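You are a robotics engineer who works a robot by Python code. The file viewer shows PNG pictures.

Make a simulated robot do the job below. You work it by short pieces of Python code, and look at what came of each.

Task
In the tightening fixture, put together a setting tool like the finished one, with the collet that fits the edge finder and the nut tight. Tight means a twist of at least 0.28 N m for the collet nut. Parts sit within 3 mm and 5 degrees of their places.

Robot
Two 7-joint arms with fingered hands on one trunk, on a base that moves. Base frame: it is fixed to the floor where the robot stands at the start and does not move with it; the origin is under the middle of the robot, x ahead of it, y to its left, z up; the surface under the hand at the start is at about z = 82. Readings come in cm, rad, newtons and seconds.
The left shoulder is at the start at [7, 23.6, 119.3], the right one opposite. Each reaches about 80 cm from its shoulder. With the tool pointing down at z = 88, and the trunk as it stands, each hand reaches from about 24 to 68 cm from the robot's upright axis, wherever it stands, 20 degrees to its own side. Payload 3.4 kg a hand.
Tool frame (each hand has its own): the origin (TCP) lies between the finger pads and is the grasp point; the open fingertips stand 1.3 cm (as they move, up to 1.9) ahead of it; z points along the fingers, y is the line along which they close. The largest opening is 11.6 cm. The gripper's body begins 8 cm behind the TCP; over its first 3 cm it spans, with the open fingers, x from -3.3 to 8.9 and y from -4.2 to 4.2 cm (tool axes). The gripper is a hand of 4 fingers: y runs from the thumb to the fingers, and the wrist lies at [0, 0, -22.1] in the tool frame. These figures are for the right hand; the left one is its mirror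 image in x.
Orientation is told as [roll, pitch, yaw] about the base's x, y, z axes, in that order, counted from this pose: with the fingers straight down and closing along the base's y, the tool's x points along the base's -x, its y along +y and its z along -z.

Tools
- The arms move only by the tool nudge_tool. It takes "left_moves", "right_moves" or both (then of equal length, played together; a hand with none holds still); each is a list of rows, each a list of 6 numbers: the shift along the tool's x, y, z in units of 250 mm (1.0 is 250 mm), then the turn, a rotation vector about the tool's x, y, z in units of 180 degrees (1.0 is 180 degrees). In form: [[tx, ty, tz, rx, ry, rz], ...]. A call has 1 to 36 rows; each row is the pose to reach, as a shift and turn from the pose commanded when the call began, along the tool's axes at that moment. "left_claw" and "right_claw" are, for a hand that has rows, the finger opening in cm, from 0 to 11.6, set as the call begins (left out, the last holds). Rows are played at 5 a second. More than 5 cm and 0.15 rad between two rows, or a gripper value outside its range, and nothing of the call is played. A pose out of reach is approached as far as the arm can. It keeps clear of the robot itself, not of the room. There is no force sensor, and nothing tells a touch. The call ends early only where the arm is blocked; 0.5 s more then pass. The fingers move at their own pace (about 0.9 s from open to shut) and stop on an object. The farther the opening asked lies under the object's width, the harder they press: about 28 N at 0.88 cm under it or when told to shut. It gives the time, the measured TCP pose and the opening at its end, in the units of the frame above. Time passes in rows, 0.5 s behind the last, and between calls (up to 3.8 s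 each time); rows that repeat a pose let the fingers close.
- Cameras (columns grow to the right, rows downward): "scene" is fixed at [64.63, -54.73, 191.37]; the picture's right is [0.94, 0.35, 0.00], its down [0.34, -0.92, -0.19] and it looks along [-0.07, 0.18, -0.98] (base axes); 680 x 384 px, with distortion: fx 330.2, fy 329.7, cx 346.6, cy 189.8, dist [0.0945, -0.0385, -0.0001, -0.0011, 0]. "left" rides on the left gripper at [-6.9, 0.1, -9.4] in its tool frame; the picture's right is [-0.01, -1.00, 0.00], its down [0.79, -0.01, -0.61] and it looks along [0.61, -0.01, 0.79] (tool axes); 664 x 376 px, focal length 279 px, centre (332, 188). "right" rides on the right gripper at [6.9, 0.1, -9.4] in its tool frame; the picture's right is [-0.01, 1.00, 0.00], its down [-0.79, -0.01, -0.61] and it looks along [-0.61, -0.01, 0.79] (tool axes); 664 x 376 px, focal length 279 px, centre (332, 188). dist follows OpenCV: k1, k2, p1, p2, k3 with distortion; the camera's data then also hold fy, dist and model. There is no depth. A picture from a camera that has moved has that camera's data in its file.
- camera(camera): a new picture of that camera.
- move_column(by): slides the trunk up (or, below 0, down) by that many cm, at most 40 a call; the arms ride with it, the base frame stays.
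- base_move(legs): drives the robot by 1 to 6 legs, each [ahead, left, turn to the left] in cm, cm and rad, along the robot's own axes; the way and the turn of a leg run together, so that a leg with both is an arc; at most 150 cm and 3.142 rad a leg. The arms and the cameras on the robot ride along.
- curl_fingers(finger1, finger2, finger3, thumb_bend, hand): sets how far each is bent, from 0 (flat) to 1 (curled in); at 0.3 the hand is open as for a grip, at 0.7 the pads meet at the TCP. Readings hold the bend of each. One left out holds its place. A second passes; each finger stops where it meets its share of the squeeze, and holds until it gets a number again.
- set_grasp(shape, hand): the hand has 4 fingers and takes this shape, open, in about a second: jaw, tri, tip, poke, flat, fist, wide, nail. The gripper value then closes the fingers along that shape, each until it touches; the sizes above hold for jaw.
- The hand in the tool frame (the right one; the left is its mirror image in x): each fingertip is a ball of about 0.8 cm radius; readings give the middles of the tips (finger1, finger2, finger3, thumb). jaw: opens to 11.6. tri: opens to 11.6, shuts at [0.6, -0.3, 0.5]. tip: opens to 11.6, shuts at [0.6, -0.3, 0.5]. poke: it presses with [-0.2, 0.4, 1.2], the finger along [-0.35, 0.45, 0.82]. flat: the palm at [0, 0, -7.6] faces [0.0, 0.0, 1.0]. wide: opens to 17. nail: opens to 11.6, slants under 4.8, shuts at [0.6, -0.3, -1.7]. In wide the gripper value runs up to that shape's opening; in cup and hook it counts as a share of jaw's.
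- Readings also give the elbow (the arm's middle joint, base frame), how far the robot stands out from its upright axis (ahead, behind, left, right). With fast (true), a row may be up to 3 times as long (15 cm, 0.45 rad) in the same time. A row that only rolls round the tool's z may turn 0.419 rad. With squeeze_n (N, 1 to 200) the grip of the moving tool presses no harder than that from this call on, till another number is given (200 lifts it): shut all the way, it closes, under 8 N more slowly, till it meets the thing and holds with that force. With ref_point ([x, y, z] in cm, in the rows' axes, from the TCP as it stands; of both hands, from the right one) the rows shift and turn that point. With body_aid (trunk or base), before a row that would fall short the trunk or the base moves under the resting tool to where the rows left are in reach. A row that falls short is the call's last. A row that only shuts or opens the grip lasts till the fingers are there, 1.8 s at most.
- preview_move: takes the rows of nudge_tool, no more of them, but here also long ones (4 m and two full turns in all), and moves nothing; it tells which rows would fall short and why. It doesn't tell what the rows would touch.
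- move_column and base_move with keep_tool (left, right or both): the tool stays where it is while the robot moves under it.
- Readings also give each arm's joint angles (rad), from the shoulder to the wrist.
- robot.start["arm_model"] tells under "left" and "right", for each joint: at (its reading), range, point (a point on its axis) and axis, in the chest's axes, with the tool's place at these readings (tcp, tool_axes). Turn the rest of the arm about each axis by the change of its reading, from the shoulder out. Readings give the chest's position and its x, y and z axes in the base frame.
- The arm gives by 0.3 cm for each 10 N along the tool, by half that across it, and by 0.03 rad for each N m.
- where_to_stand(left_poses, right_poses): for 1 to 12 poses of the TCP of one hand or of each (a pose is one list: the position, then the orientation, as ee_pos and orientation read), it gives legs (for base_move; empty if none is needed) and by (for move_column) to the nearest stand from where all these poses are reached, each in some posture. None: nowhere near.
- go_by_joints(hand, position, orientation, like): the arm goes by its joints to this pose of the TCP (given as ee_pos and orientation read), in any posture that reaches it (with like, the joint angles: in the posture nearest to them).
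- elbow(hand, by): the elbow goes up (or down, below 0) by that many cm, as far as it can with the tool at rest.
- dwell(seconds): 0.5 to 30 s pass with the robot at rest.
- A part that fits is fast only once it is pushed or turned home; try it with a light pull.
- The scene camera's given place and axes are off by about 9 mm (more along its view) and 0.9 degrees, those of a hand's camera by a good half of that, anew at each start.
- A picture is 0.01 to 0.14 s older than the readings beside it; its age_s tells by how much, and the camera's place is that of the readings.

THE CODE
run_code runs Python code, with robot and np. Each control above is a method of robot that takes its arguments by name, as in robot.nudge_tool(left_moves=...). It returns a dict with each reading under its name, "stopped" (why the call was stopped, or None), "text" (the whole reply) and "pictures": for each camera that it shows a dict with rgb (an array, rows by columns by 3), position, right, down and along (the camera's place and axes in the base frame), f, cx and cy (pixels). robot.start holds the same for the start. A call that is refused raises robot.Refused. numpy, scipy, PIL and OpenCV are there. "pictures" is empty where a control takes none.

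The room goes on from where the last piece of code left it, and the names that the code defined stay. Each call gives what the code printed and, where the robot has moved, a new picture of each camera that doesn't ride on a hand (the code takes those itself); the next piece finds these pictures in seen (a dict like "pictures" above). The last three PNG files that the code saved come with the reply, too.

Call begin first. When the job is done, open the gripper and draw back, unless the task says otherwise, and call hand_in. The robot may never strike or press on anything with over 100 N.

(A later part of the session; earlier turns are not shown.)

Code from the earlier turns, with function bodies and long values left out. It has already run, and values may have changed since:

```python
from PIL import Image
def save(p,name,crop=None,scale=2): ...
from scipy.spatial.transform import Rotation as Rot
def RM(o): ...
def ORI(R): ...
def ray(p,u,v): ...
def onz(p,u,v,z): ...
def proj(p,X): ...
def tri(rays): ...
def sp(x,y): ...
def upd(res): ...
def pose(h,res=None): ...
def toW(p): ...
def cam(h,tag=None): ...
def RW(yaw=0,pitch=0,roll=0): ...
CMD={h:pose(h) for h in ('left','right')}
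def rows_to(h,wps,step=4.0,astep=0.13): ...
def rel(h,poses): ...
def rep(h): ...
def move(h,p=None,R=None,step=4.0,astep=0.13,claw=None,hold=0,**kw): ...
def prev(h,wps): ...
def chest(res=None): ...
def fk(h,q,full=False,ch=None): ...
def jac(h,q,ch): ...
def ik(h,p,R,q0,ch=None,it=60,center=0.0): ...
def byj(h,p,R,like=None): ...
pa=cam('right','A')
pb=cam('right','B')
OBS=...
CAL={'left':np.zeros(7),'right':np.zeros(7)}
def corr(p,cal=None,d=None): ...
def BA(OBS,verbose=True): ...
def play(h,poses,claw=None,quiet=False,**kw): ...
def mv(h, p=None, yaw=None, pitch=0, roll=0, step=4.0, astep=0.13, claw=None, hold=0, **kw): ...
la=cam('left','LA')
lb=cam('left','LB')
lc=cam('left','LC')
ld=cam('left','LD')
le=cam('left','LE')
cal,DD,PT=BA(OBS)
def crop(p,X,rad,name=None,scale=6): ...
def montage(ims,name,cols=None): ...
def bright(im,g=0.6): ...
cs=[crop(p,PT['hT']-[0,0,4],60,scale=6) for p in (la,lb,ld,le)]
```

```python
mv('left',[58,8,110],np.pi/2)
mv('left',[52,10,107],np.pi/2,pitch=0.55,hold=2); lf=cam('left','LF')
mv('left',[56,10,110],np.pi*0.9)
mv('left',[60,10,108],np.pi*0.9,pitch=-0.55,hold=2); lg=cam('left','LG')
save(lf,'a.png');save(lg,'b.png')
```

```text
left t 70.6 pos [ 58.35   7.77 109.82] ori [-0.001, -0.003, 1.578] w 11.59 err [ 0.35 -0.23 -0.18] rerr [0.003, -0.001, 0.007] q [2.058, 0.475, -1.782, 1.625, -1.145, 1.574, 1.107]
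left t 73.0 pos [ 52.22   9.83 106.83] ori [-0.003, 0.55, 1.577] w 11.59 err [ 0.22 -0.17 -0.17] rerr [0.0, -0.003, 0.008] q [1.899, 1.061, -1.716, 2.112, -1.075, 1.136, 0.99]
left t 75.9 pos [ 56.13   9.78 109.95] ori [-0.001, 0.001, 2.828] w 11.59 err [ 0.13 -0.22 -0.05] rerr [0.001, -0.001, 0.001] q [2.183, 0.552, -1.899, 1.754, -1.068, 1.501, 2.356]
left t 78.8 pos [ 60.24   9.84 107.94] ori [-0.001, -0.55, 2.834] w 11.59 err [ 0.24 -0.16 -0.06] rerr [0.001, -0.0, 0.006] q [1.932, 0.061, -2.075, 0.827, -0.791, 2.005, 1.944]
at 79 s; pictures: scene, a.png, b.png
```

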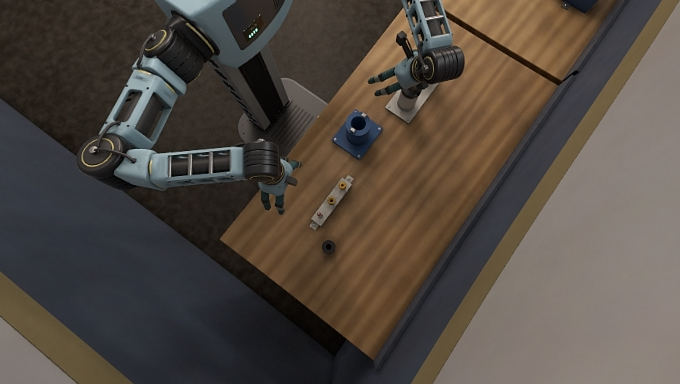

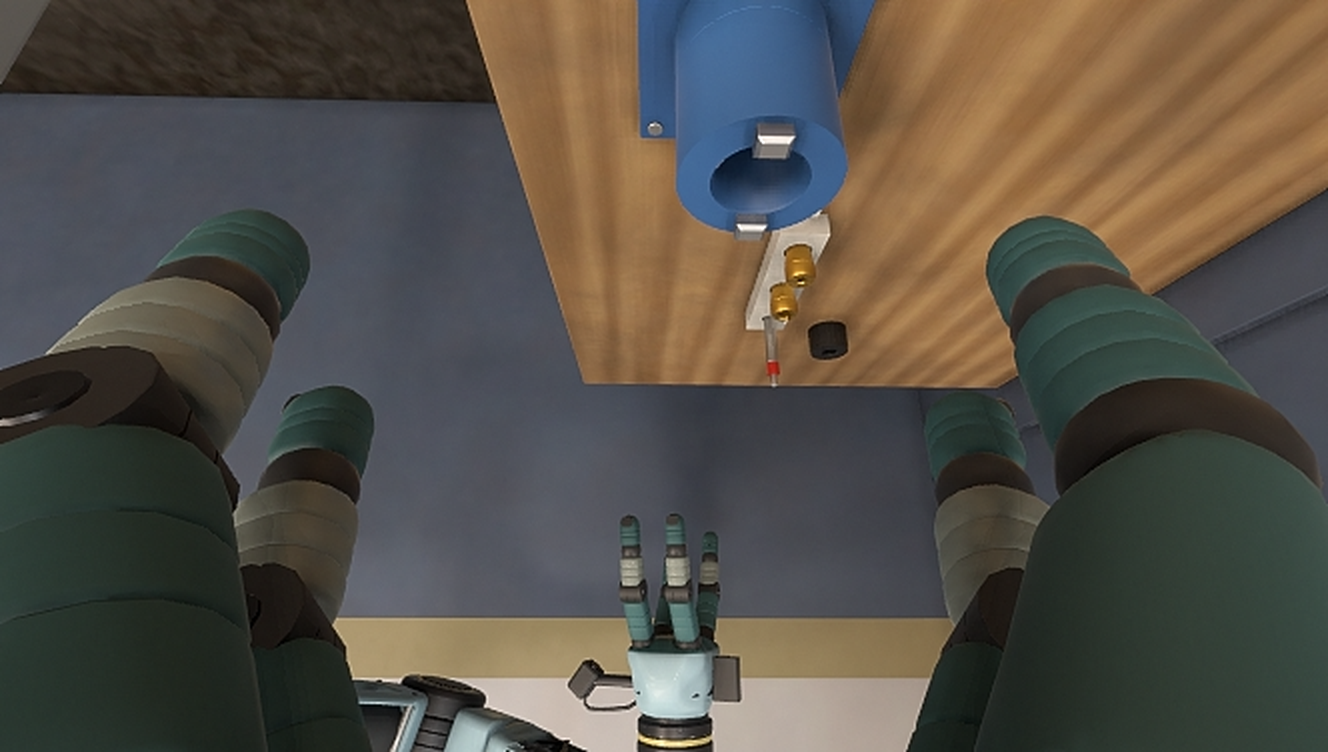

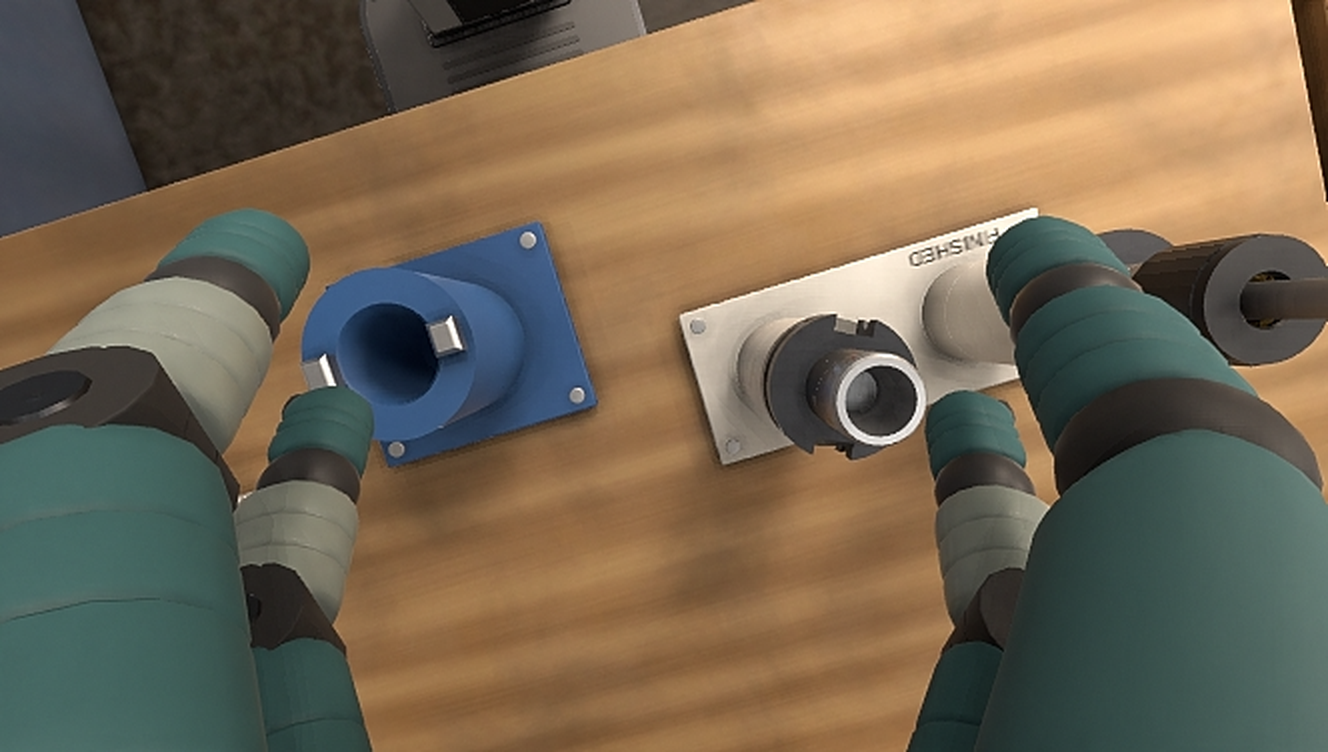

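```python
OBS[lf['id']]=dict(fNR=(655,129),kL=(773,149),kR=(750,232),ef=(774,385),nut=(828,352))
OBS[lg['id']]=dict(fNL=(528,240),fFL=(577,395),fFR=(396,449),kL=(443,336),rNR=(697,326),rFR=(733,445),hT=(881,398),fN=(1267,299))
mv('left',[54,18,112],np.pi/2)
mv('right',[60,-27,100],0,pitch=0.5,hold=2); pe=cam('right','E')
mv('right',[58,-28,96],0,pitch=-0.55,hold=2); pf=cam('right','F')
save(pe,'a.png');save(pf,'b.png')
```

```text
left t 81.8 pos [ 54.13  17.83 111.83] ori [0.001, -0.008, 1.574] w 11.59 err [ 0.13 -0.17 -0.17] rerr [0.008, 0.001, 0.003] q [2.204, 0.838, -1.845, 1.902, -1.117, 1.641, 1.023]
right t 83.5 pos [ 60.13 -27.05 100.04] ori [0.003, 0.5, -0.002] w 11.6 err [ 0.13 -0.05  0.04] rerr [0.003, -0.0, -0.003] q [1.785, 0.658, -1.939, 1.173, -1.093, 1.868, 2.058]
right t 86.1 pos [ 58.02 -28.05  96.04] ori [0.001, -0.549, 0.003] w 11.6 err [ 0.02 -0.05  0.04] rerr [0.001, 0.001, 0.004] q [1.88, 1.417, -2.056, 2.346, -2.152, 1.107, 2.651]
at 86 s; pictures: scene, a.png, b.png
```

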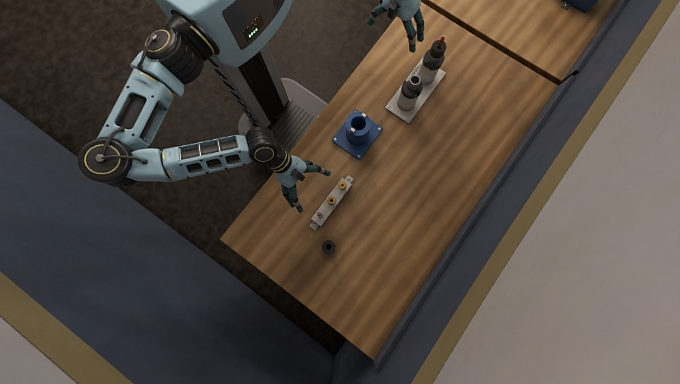

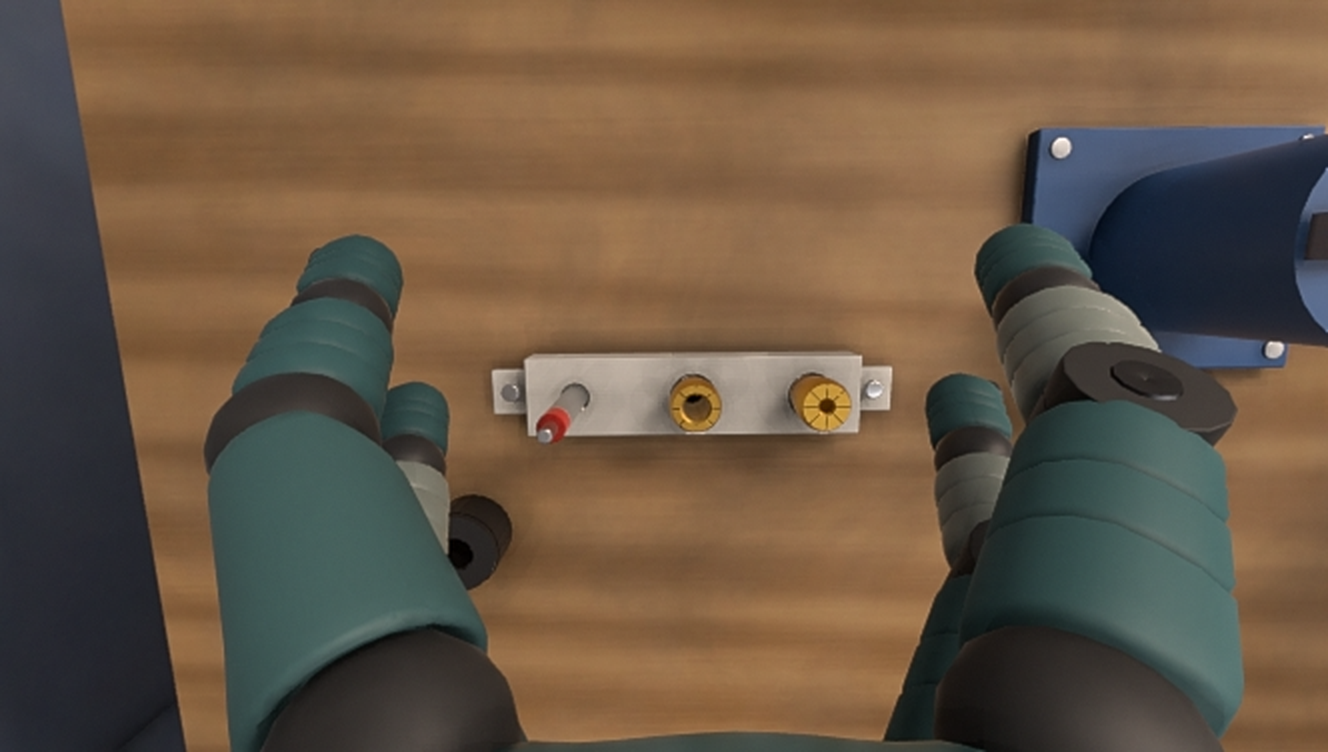

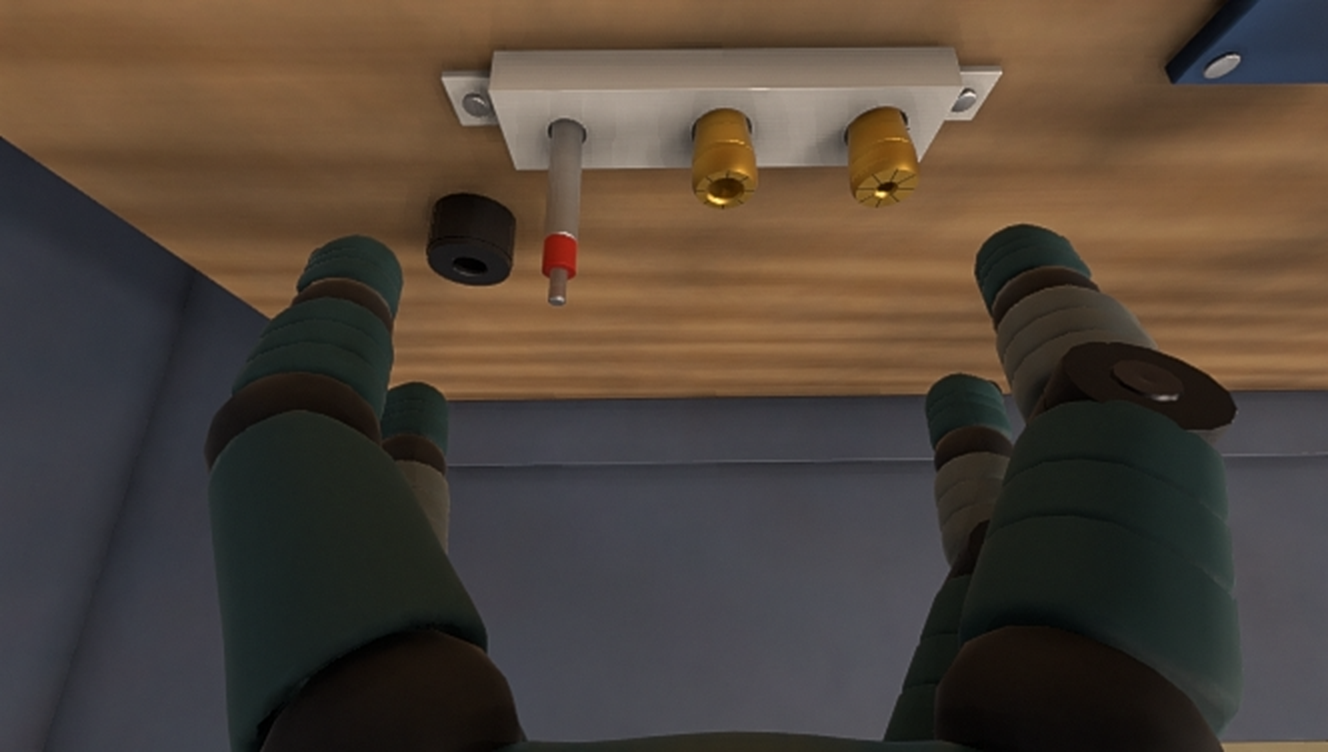

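```python
OBS[pe['id']]=dict(sA=(511,392),sB=(874,389),c1=(696,407),c2=(827,407),ef=(544,436),fNR=(1060,147),fFL=(1274,349))
OBS[pf['id']]=dict(sA=(476,103),sB=(965,100),c1=(726,187),c2=(886,186),ef=(556,300),nut=(470,265),fFR=(1222,65))
cal,DD,PT=BA(OBS); CAL.update(cal)
def cp_(p): return corr(p,None,DD.get(p['id']))
def circ(c,r,n=90,R=None):
    a=np.linspace(0,2*np.pi,n); P=np.stack([r*np.cos(a),r*np.sin(a),0*a],1)
    return (P if R is None else P@R.T)+np.array(c)
from PIL import ImageDraw
def over(p,X,rad,curves=(),scale=6,g=0.7,q=None,rady=None):
    q=q or cp_(p); u,v=proj(q,X)[0]; rady=rady or rad; b=(int(u-rad),int(v-rady),int(u-rad)+2*rad,int(v-rady)+2*rady)
    im=bright(Image.fromarray(p['rgb']).crop(b).resize((2*rad*scale,2*rady*scale),Image.BICUBIC),g); d=ImageDraw.Draw(im)
    for k,c in enumerate(curves):
        P=(proj(q,c)-b[:2])*scale
        col=[(0,255,0),(255,0,255),(0,255,255),(255,255,0),(255,80,0)][k%5]
        if len(P)>8:
            for x,y in P[::2]: d.ellipse([x-1,y-1,x+1,y+1],fill=col)
        elif len(P)==1: d.ellipse([P[0,0]-3,P[0,1]-3,P[0,0]+3,P[0,1]+3],outline=col)
        else: d.line([tuple(x) for x in P],fill=col)
    im.info['b']=b; im.info['s']=scale
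    return im
c1,c2,ef=PT['c1'],PT['c2'],PT['ef']
ims=[over(pf,c1-[0,0,1],35,[circ(c1,.5),circ(c1,1.0)],9),over(pf,c2-[0,0,1],35,[circ(c2,.3),circ(c2,1.0)],9),
     over(pe,c1,35,[circ(c1,.5),circ(c1,1.0)],9),over(pe,c2,35,[circ(c2,.3),circ(c2,1.0)],9)]
montage(ims,'a.png',2)
ims=[over(pf,ef-[0,0,3.5],40,[circ(ef,.25),circ(ef-[0,0,1],.5),circ(ef-[0,0,2],.5),circ(ef-[0,0,7],.5)],9,rady=60),over(la,PT['fT']-[0,0,5],40,[circ(PT['fT'],.25),circ(PT['fT']-[0,0,1],.5),circ(PT['fN'],1.7),circ(PT['fN']-[0,0,3],1.7)],9,rady=70)]
print([i.info for i in ims]);montage(ims,'b.png',2)
```

```text
left [0.2651, 0.1117, 1.5524, 0.008, 0.0017, -0.0026, -0.0008]
right [-0.534, 0.159, 0.0021, -0.0072, 0.0011, 0.0057, -0.0032]
0 [0.095, -0.017, 0.003, -0.0, 0.0, -0.001] {'sA': [-1.1, 0.2]}
1 [-0.031, -0.044, -0.042, -0.001, 0.001, 0.001] {}
2 [0.021, -0.033, 0.063, -0.0, -0.0, -0.0] {}
3 [0.042, 0.034, 0.042, -0.0, -0.001, 0.001] {'c1': [0.8, 1.1]}
4 [-0.047, -0.141, 0.0, -0.0, 0.0, -0.001] {}
5 [-0.12, -0.022, 0.055, 0.0, 0.0, 0.0] {}
6 [-0.096, 0.038, -0.053, -0.001, -0.0, 0.001] {}
7 [0.017, -0.019, 0.007, -0.001, -0.001, 0.002] {}
8 [0.054, 0.064, 0.019, 0.001, 0.0, -0.0] {}
9 [0.042, 0.078, -0.014, 0.0, -0.001, -0.001] {}
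10 [-0.016, 0.021, 0.0, 0.002, -0.001, -0.0] {}
11 [0.056, -0.02, 0.015, -0.001, -0.001, -0.0] {}
12 [0.054, 0.018, 0.016, -0.002, -0.001, 0.002] {}
13 [-0.028, -0.049, -0.072, -0.0, 0.001, -0.001] {}
14 [-0.062, -0.025, -0.012, 0.0, 0.001, -0.001] {}
15 [-0.004, 0.109, -0.029, 0.002, -0.0, 0.0] {}
c1 [ 64.01 -26.08  86.76]
c2 [ 64.12 -20.09  86.75]
ef [ 64.04 -32.08  91.38]
fFL [62.22  3.89 83.24]
fFR [62.16 -8.11 83.21]
fN [ 64.43  28.84 100.24]
fNL [52.24  3.96 83.23]
fNR [52.18 -8.03 83.23]
fT [ 64.37  28.83 104.8 ]
hT [64.29 16.83 98.56]
kL [57.2   0.9  93.18]
kR [57.16 -5.04 93.14]
nut [ 71.96 -38.43  84.97]
rFR [68.28 12.33 83.05]
rNL [60.44 33.36 83.08]
rNR [60.28 12.34 83.19]
sA [ 63.92 -35.73  82.6 ]
sB [ 64.1  -16.37  82.62]
[{'b': (241, 47, 321, 167), 's': 9}, {'b': (374, 193, 454, 333), 's': 9}]
at 86 s; pictures: a.png, b.png
```

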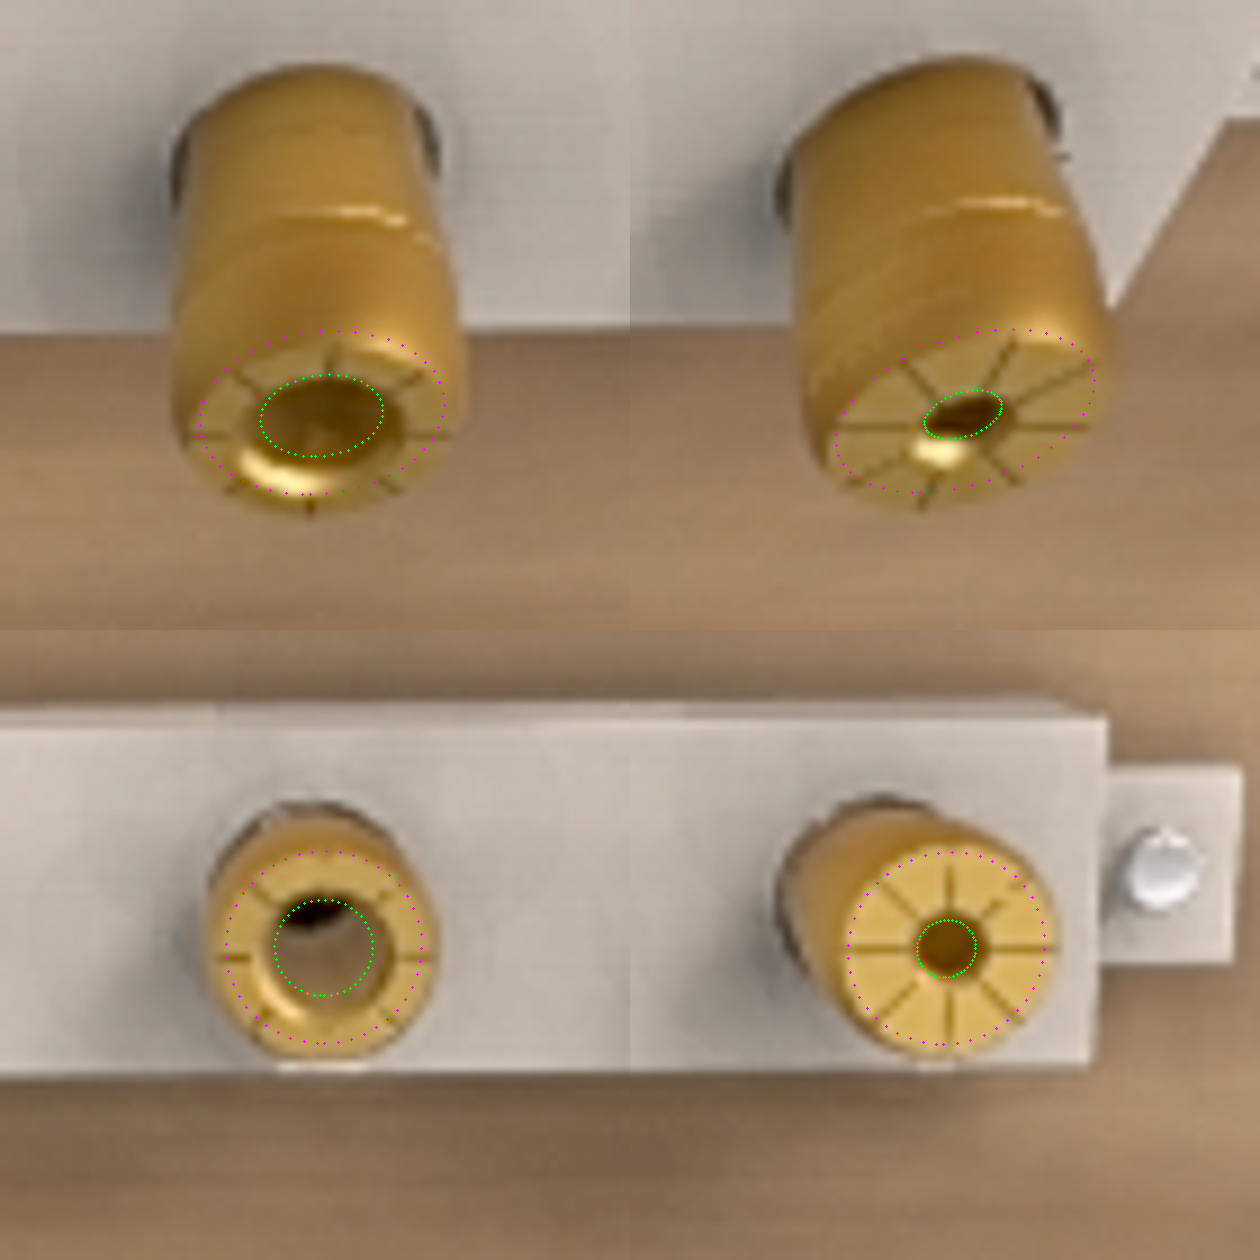

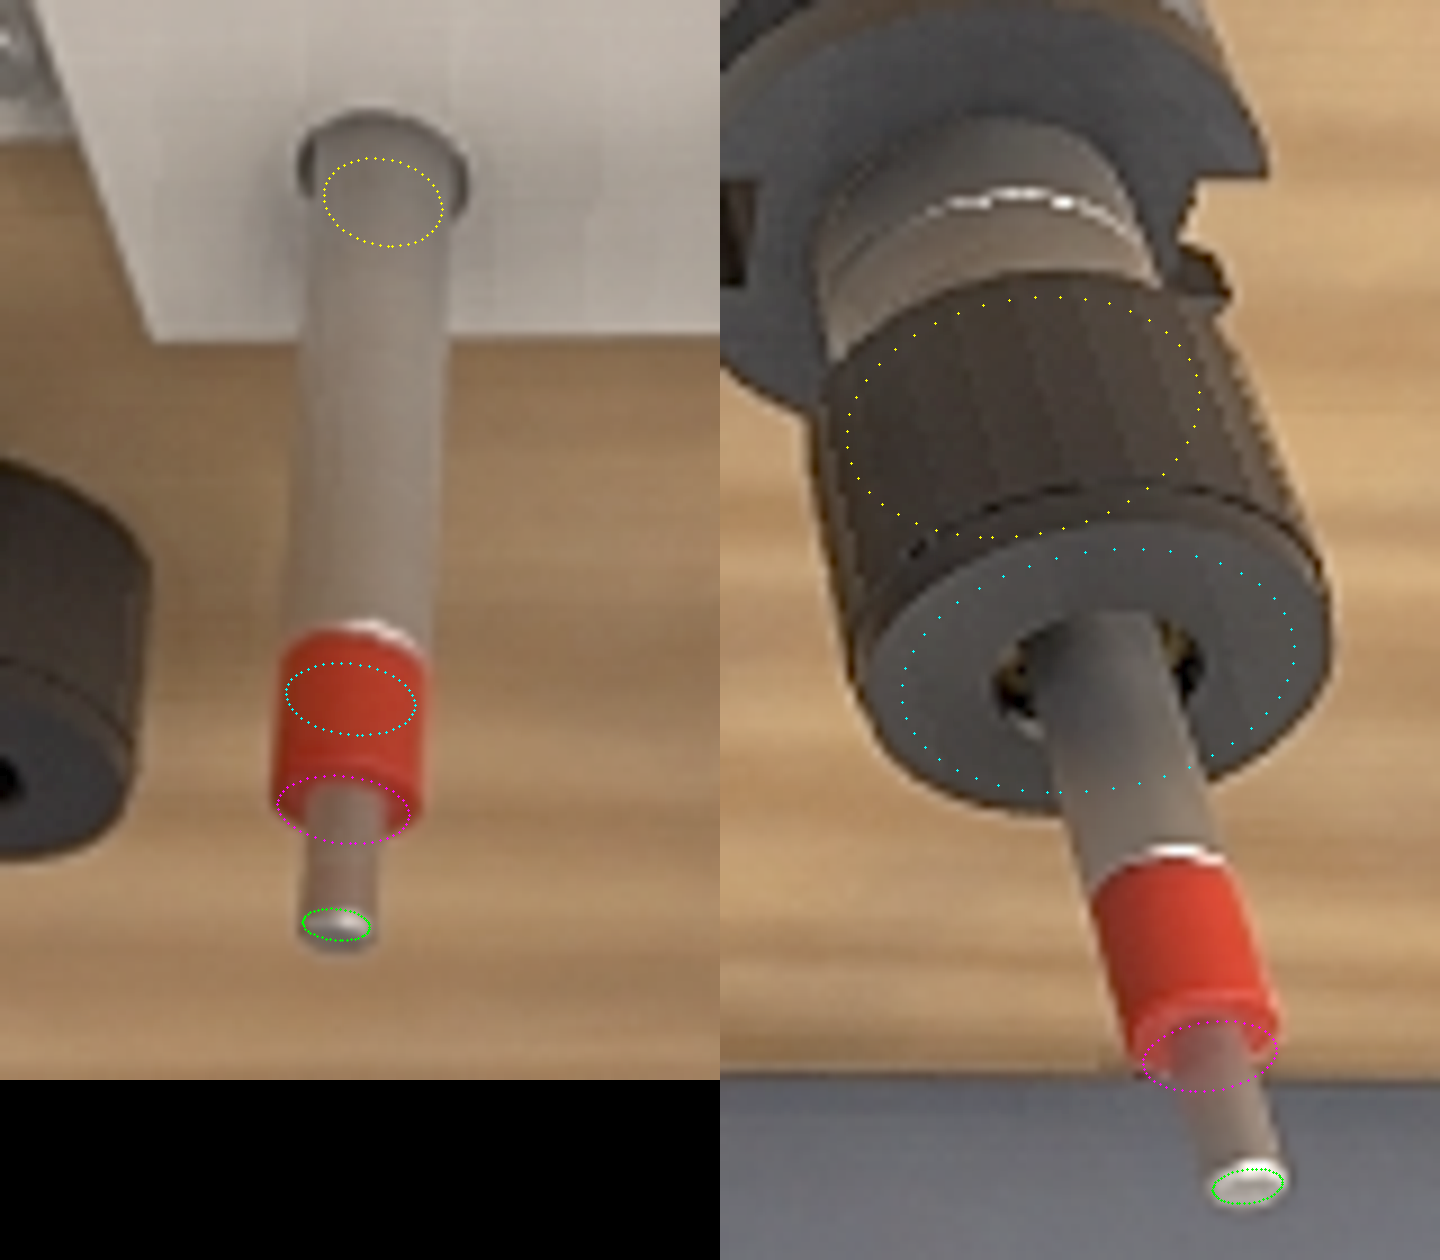

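```python
def rr(p,b,x,y,s=6,ox=0,oy=0): return ray(cp_(p),b[0]+(x-ox)/s,b[1]+(y-oy)/s)
A=lambda x,y: rr(la,(214,156),x,y); B=lambda x,y: rr(lb,(377,147),x,y,6,720,0); D_=lambda x,y: rr(ld,(148,-5),x,y,6,0,720); E=lambda x,y: rr(le,(252,87),x,y,6,720,720)
hc=PT['hT']
for n,rs in dict(nIL=[A(373,255),B(1142,222),E(1268,1112)],nIR=[A(470,285),B(1238,265)],nOL=[A(385,215),B(1170,180),E(1315,1132)],fIR=[B(932,457),D_(472,925),E(937,965)],fIL=[D_(335,858),E(900,1073)],fOL=[D_(345,795),E(848,1058)]).items():
    X,e=tri(rs);d=X-hc;print(n,X,np.round(e,2),np.hypot(*d[:2]),np.degrees(np.arctan2(d[1],d[0])))
```

```text
nIL [61.93 17.11 94.67] [0.08 0.05 0.06] 2.375632900768609 173.39905012034643
nIR [62.66 18.55 94.57] [0.01 0.01] 2.3672884920984774 133.49647649950495
nOL [61.27 17.36 94.63] [0.05 0.09 0.06] 3.059362834269532 170.15591499945424
fIR [66.03 15.07 94.74] [0.03 0.06 0.08] 2.4815454179060747 -45.34739925761203
fIL [66.66 16.45 94.9 ] [0.01 0.01] 2.4011571064733124 -9.146647689996293
fOL [67.27 16.13 95.08] [0.01 0.01] 3.0654018263416067 -13.2777281455067
at 86 s; pictures: none, as the robot has not moved
```

```python
def slot(c,ang,z,w=0.81,r0=2.25,r1=3.04):
    out=[]
    for s in (0,np.pi):
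        Rz=Rot.from_euler('z',ang+s).as_matrix()
        out.append(np.array([[r1,-w,0],[r0,-w,0],[r0,w,0],[r1,w,0]])@Rz.T+[c[0],c[1],z])
    return out
H=lambda z:[hc[0],hc[1],z]
cv=[circ(H(94.7),3.15),circ(H(92.9),3.15),circ(H(98.56),1.55),circ(H(98.56),1.2),circ(H(94.7),1.6)]+slot(hc,np.radians(-26.9),94.7)
montage([over(p,H(95.5),55,cv,6) for p in (la,lb,le,lg)],'a.png',2)
FX=np.mean([PT[k] for k in ('fFL','fFR','fNL','fNR','kL','kR')],0); print(FX)
F=lambda z:[FX[0],FX[1],z]
cv=[circ(F(92.2),3.9),circ(F(92.2),2.25)]+slot(FX,np.radians(89.6),93.15,0.6,2.4,3.6)+slot(FX,np.radians(89.6),92.2,0.7,2.3,3.7)
montage([over(p,F(92.5),60,cv,6) for p in (pa,pb,lc,lf)],'b.png',2)
```

```text
[57.19 -2.07 86.54]
at 86 s; pictures: a.png, b.png
```

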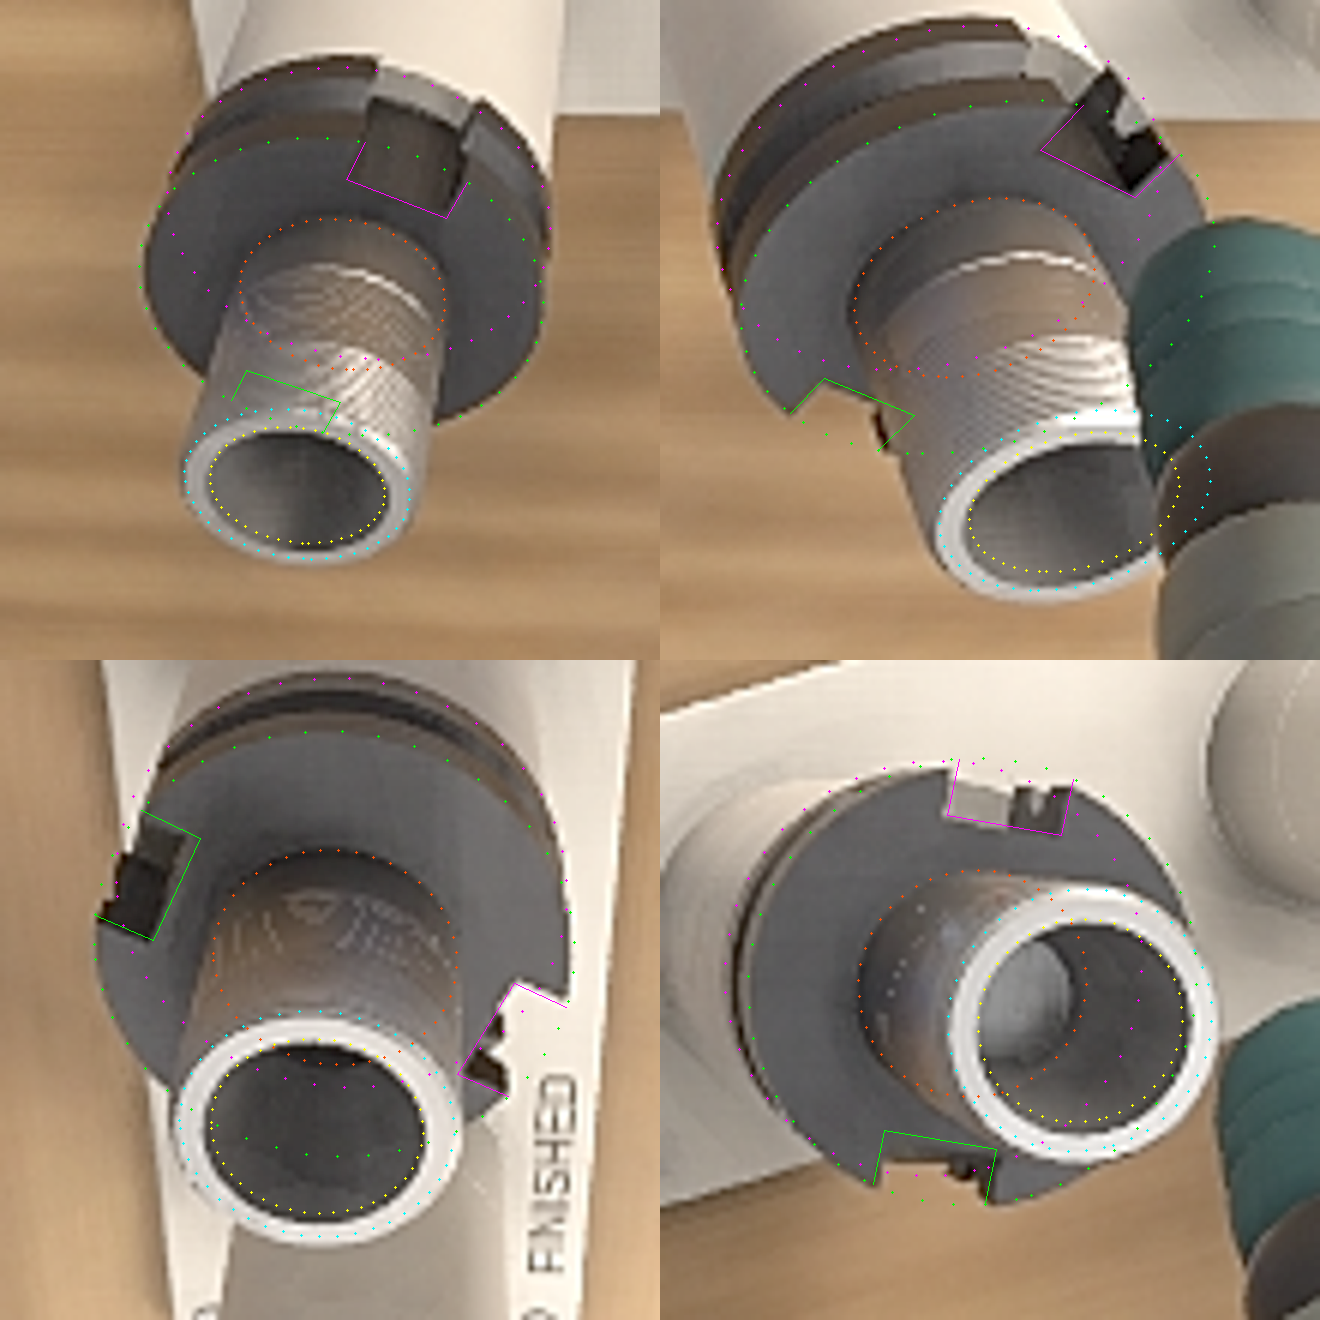

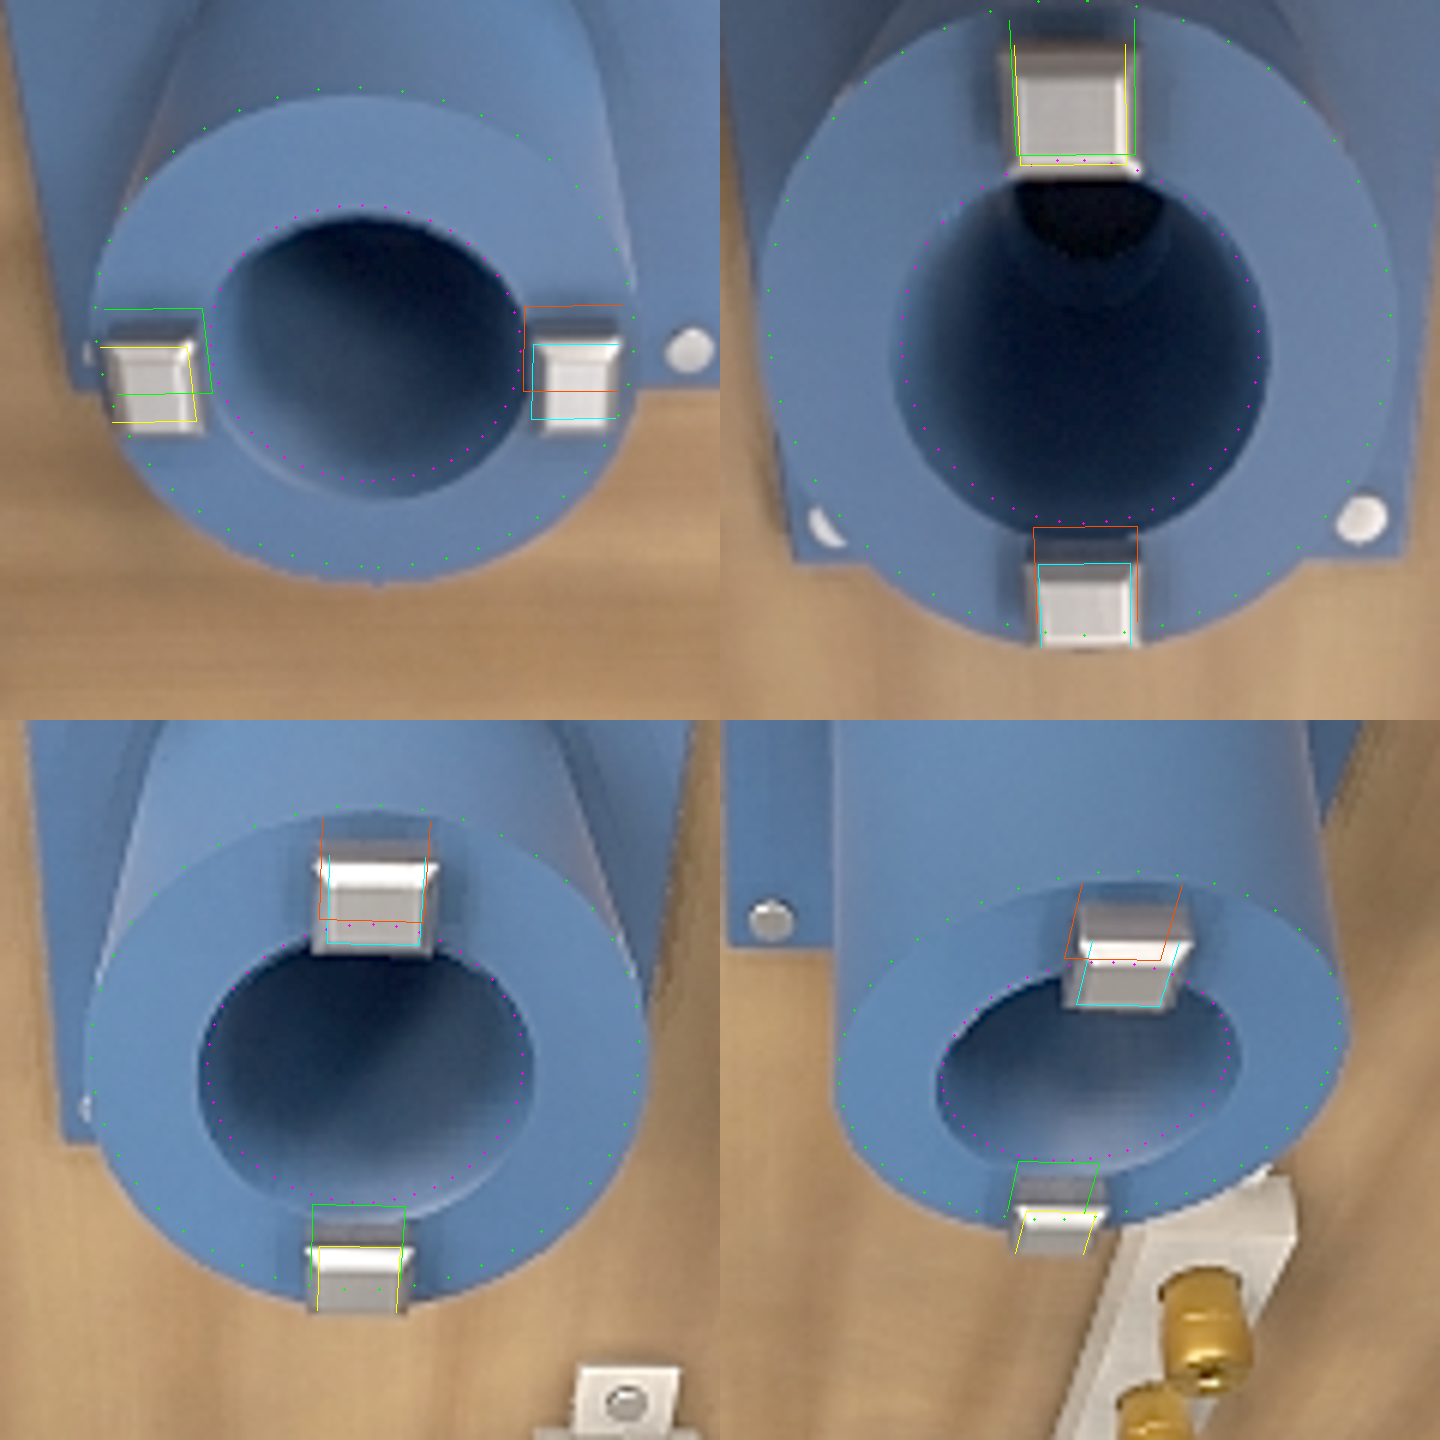

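```python
def grip(h,w,n=3,**kw):
    res=play(h,[CMD[h]]*n,w,quiet=True,**kw); print(h,'claw',w,'->',res[h+'_width'],res[h+'_bend'],res[h+'_fingertips']); return res
mv('right',[56,-28,104],0.3)
for w in (9,7,5.3,3,11.6): grip('left',w)
ims=[]
for sh in ('tri','tip'):
    res=upd(robot.set_grasp(shape=sh,hand='right')); print(sh,res['right_width'],res['right_fingertips'])
    for w in (6,4,2.3,1.2):
        grip('right',w)
        if w in (2.3,): ims.append(Image.fromarray(cam('right')['rgb']))
    grip('right',11.6)
montage([i.resize((996,564)) for i in ims],'a.png',1)
```

```text
right t 87.7 pos [ 56.05 -27.92 104.06] ori [0.004, 0.0, 0.297] w 11.6 err [0.05 0.08 0.06] rerr [0.004, 0.001, -0.003] q [2.075, 1.124, -1.946, 1.936, -1.342, 1.573, 2.046]
left claw 9 -> 8.94 [0.39, 0.39, 0.39, 0.39] [[-1.87, 5.31, 0.34], [1.9, 5.28, 0.4], [1.84, -5.26, 0.41], [-2.01, -5.32, 0.46]]
left claw 7 -> 6.86 [0.47, 0.47, 0.47, 0.46] [[-1.93, 4.16, 0.49], [1.92, 4.22, 0.51], [1.94, -4.19, 0.45], [-1.94, -4.28, 0.5]]
left claw 5.3 -> 5.21 [0.52, 0.52, 0.52, 0.52] [[-1.89, 3.35, 0.39], [1.96, 3.32, 0.39], [1.87, -3.42, 0.47], [-1.99, -3.48, 0.47]]
left claw 3 -> 2.99 [0.6, 0.6, 0.6, 0.59] [[-1.91, 2.27, 0.49], [1.87, 2.35, 0.51], [1.93, -2.24, 0.49], [-1.91, -2.34, 0.4]]
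left claw 11.6 -> 11.57 [0.3, 0.3, 0.3, 0.23] [[-1.91, 6.54, 0.51], [1.91, 6.6, 0.46], [1.86, -6.56, 0.55], [-1.93, -6.64, 0.54]]
tri 11.6 [[1.9, 6.55, 0.43], [-1.87, 6.61, 0.46], [-1.89, -6.52, 0.52], [1.94, -6.57, 0.46]]
right claw 6 -> 5.94 [0.5, 0.5, 0.5, 0.49] [[1.82, 3.76, 0.52], [-1.93, 3.83, 0.47], [-1.9, -3.86, 0.51], [1.88, -3.76, 0.5]]
right claw 4 -> 3.93 [0.57, 0.57, 0.57, 0.56] [[1.95, 2.73, 0.33], [-1.84, 2.75, 0.35], [-1.93, -2.67, 0.34], [1.86, -2.79, 0.55]]
right claw 2.3 -> 2.17 [0.62, 0.62, 0.62, 0.62] [[1.9, 1.9, 0.56], [-1.88, 1.9, 0.54], [-1.85, -1.93, 0.56], [1.97, -1.86, 0.5]]
right claw 1.2 -> 1.23 [0.67, 0.66, 0.66, 0.66] [[1.86, 1.32, 0.38], [-1.94, 1.41, 0.36], [-1.87, -1.39, 0.38], [1.87, -1.41, 0.41]]
right claw 11.6 -> 11.6 [0.3, 0.3, 0.3, 0.3] [[1.88, 6.51, 0.5], [-1.92, 6.65, 0.56], [-1.95, -6.58, 0.49], [1.95, -6.59, 0.55]]
tip 11.6 [[1.88, 6.51, 0.5], [-1.92, 6.65, 0.56], [-1.95, -6.58, 0.49], [1.95, -6.59, 0.55]]
right claw 6 -> 5.92 [0.5, 0.5, 0.5, 0.5] [[1.89, 3.72, 0.48], [-1.94, 3.63, 0.46], [-1.85, -3.64, 0.46], [1.89, -3.83, 0.54]]
right claw 4 -> 3.97 [0.56, 0.57, 0.57, 0.56] [[1.94, 2.75, 0.43], [-1.93, 2.7, 0.58], [-1.84, -2.64, 0.49], [1.91, -2.83, 0.48]]
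right claw 2.3 -> 2.3 [0.63, 0.63, 0.63, 0.62] [[1.92, 1.94, 0.4], [-1.85, 1.92, 0.34], [-1.85, -1.86, 0.42], [1.94, -1.92, 0.49]]
right claw 1.2 -> 1.18 [0.67, 0.67, 0.67, 0.66] [[1.87, 1.22, 0.43], [-1.95, 1.35, 0.4], [-1.98, -1.3, 0.38], [1.97, -1.39, 0.48]]
right claw 11.6 -> 11.57 [0.3, 0.3, 0.3, 0.3] [[1.92, 6.62, 0.5], [-1.97, 6.59, 0.48], [-1.96, -6.61, 0.47], [1.9, -6.58, 0.34]]
at 112 s; pictures: scene, a.png
```

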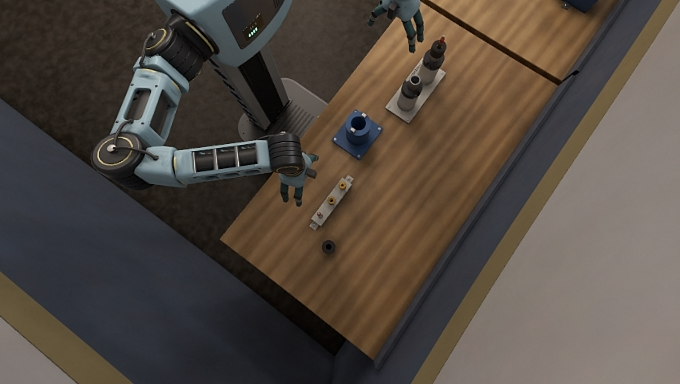

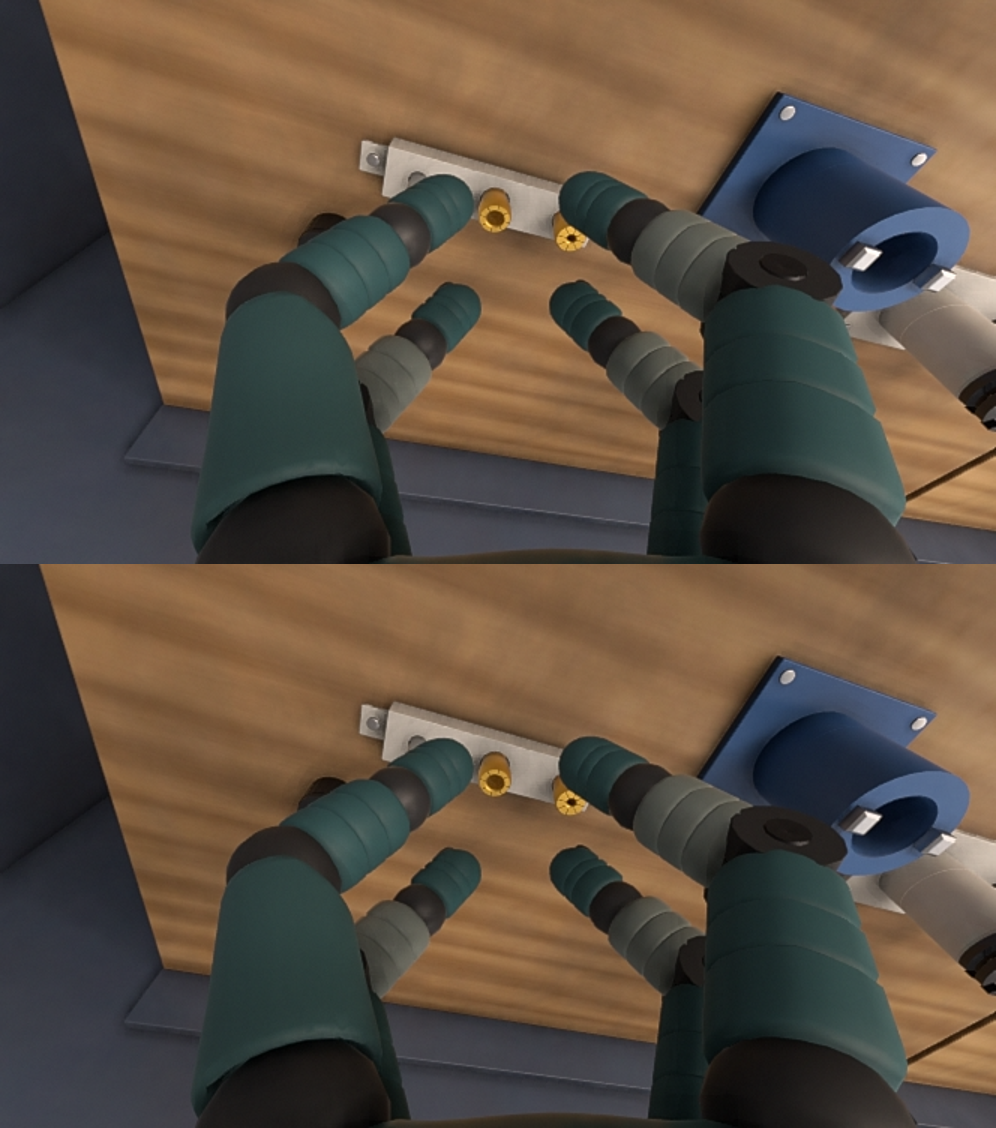

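```python
upd(robot.set_grasp(shape='jaw',hand='right'))
def sync(h): CMD[h]=pose(h)
def fine(h,p,yaw=None,pitch=0,roll=0,n=1,**kw):
    mv(h,p,yaw,pitch,roll,hold=2,quiet=True,**kw)
    for i in range(n):
        sync(h); mv(h,p,yaw,pitch,roll,hold=1,quiet=True)
    rep(h)
HC=np.array([64.29,16.83]); yh=np.radians(153.1)
mv('left',[62,14,110],yh,claw=8.6)
fine('left',[HC[0],HC[1],102],yh)
g1=cam('left','g1')
def hmodel(c,ang,zt=94.7):
    H=lambda z:[c[0],c[1],z]
    return [circ(H(zt),3.15),circ(H(zt-2),3.15),circ(H(zt+3.95),1.55),circ(H(zt+3.95),1.2),circ(H(zt),1.6)]+slot(c,ang,zt)
over(g1,[*HC,96],130,hmodel(HC,yh),5,rady=100).save('a.png')
```

```text
left t 115.7 pos [ 62.23  13.8  109.93] ori [0.001, -0.005, 2.677] w 8.47 err [ 0.23 -0.2  -0.07] rerr [0.001, 0.005, 0.005] q [2.173, 0.527, -2.0, 1.517, -1.052, 1.515, 1.965]
left t 117.7 pos [ 64.43  16.8  102.  ] ori [-0.003, 0.006, 2.669] w 8.47 err [ 0.14 -0.03  0.  ] rerr [-0.0, -0.007, -0.003] q [2.04, 0.583, -2.072, 1.527, -1.173, 1.368, 1.902]
at 118 s; pictures: scene, a.png
```

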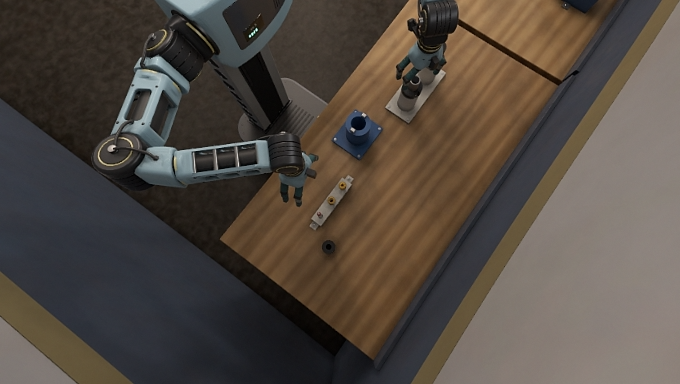

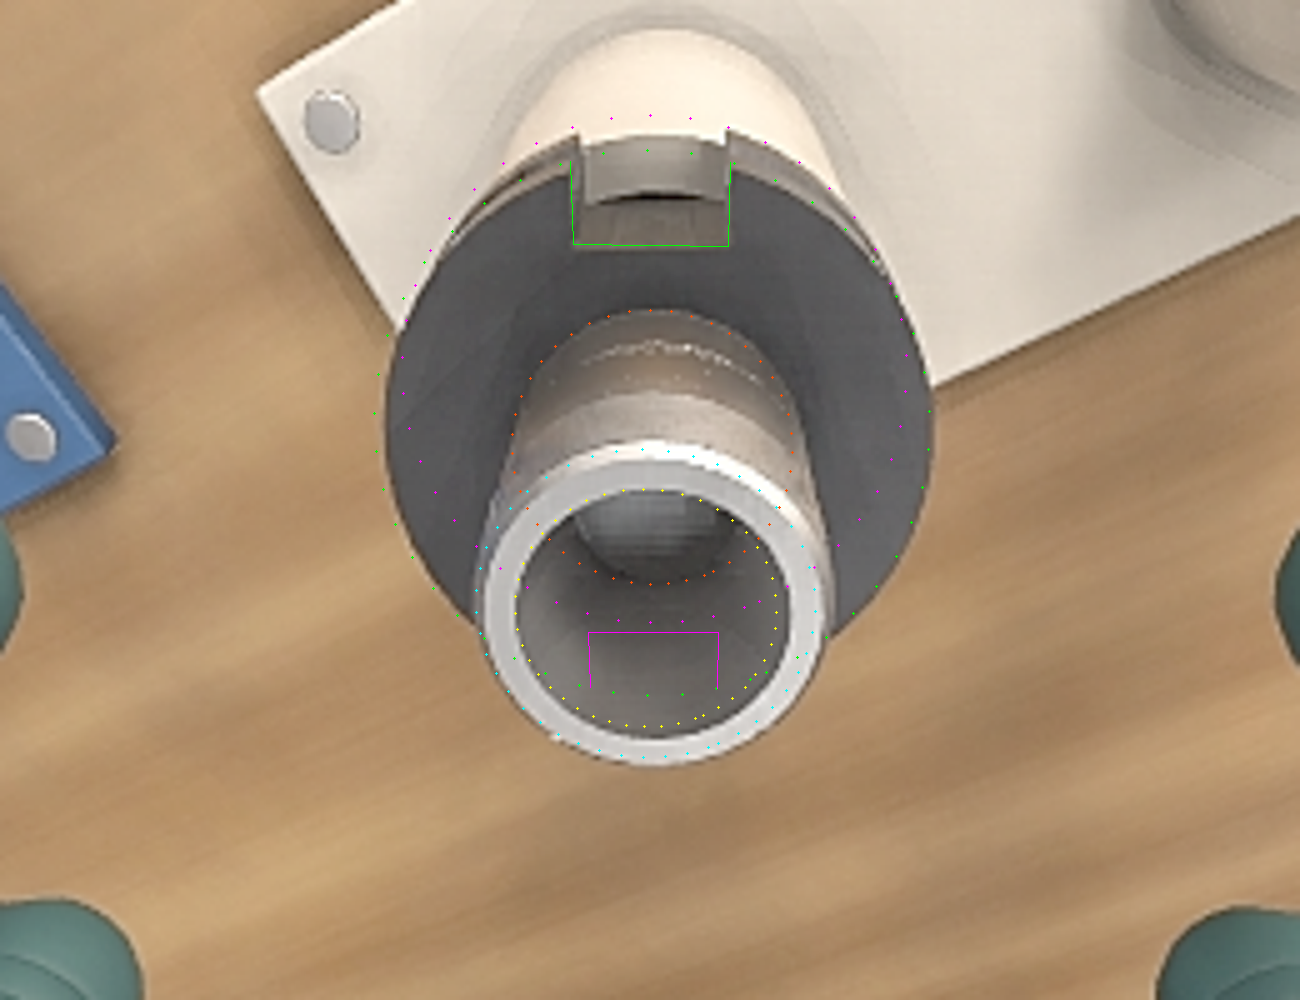

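```python
mv('left',[HC[0]-0.05,HC[1],94.2],yh,step=1.5,hold=2)
g2=cam('left','g2')
over(g2,[*HC,95],220,hmodel(HC,yh),3,rady=150).save('a.png')
```

```text
left t 119.5 pos [64.39 16.74 94.28] ori [-0.003, 0.006, 2.669] w 8.47 err [ 0.15 -0.09  0.08] rerr [-0.0, -0.007, -0.003] q [1.923, 0.56, -2.15, 1.539, -1.248, 1.206, 1.929]
at 119 s; pictures: scene, a.png
```

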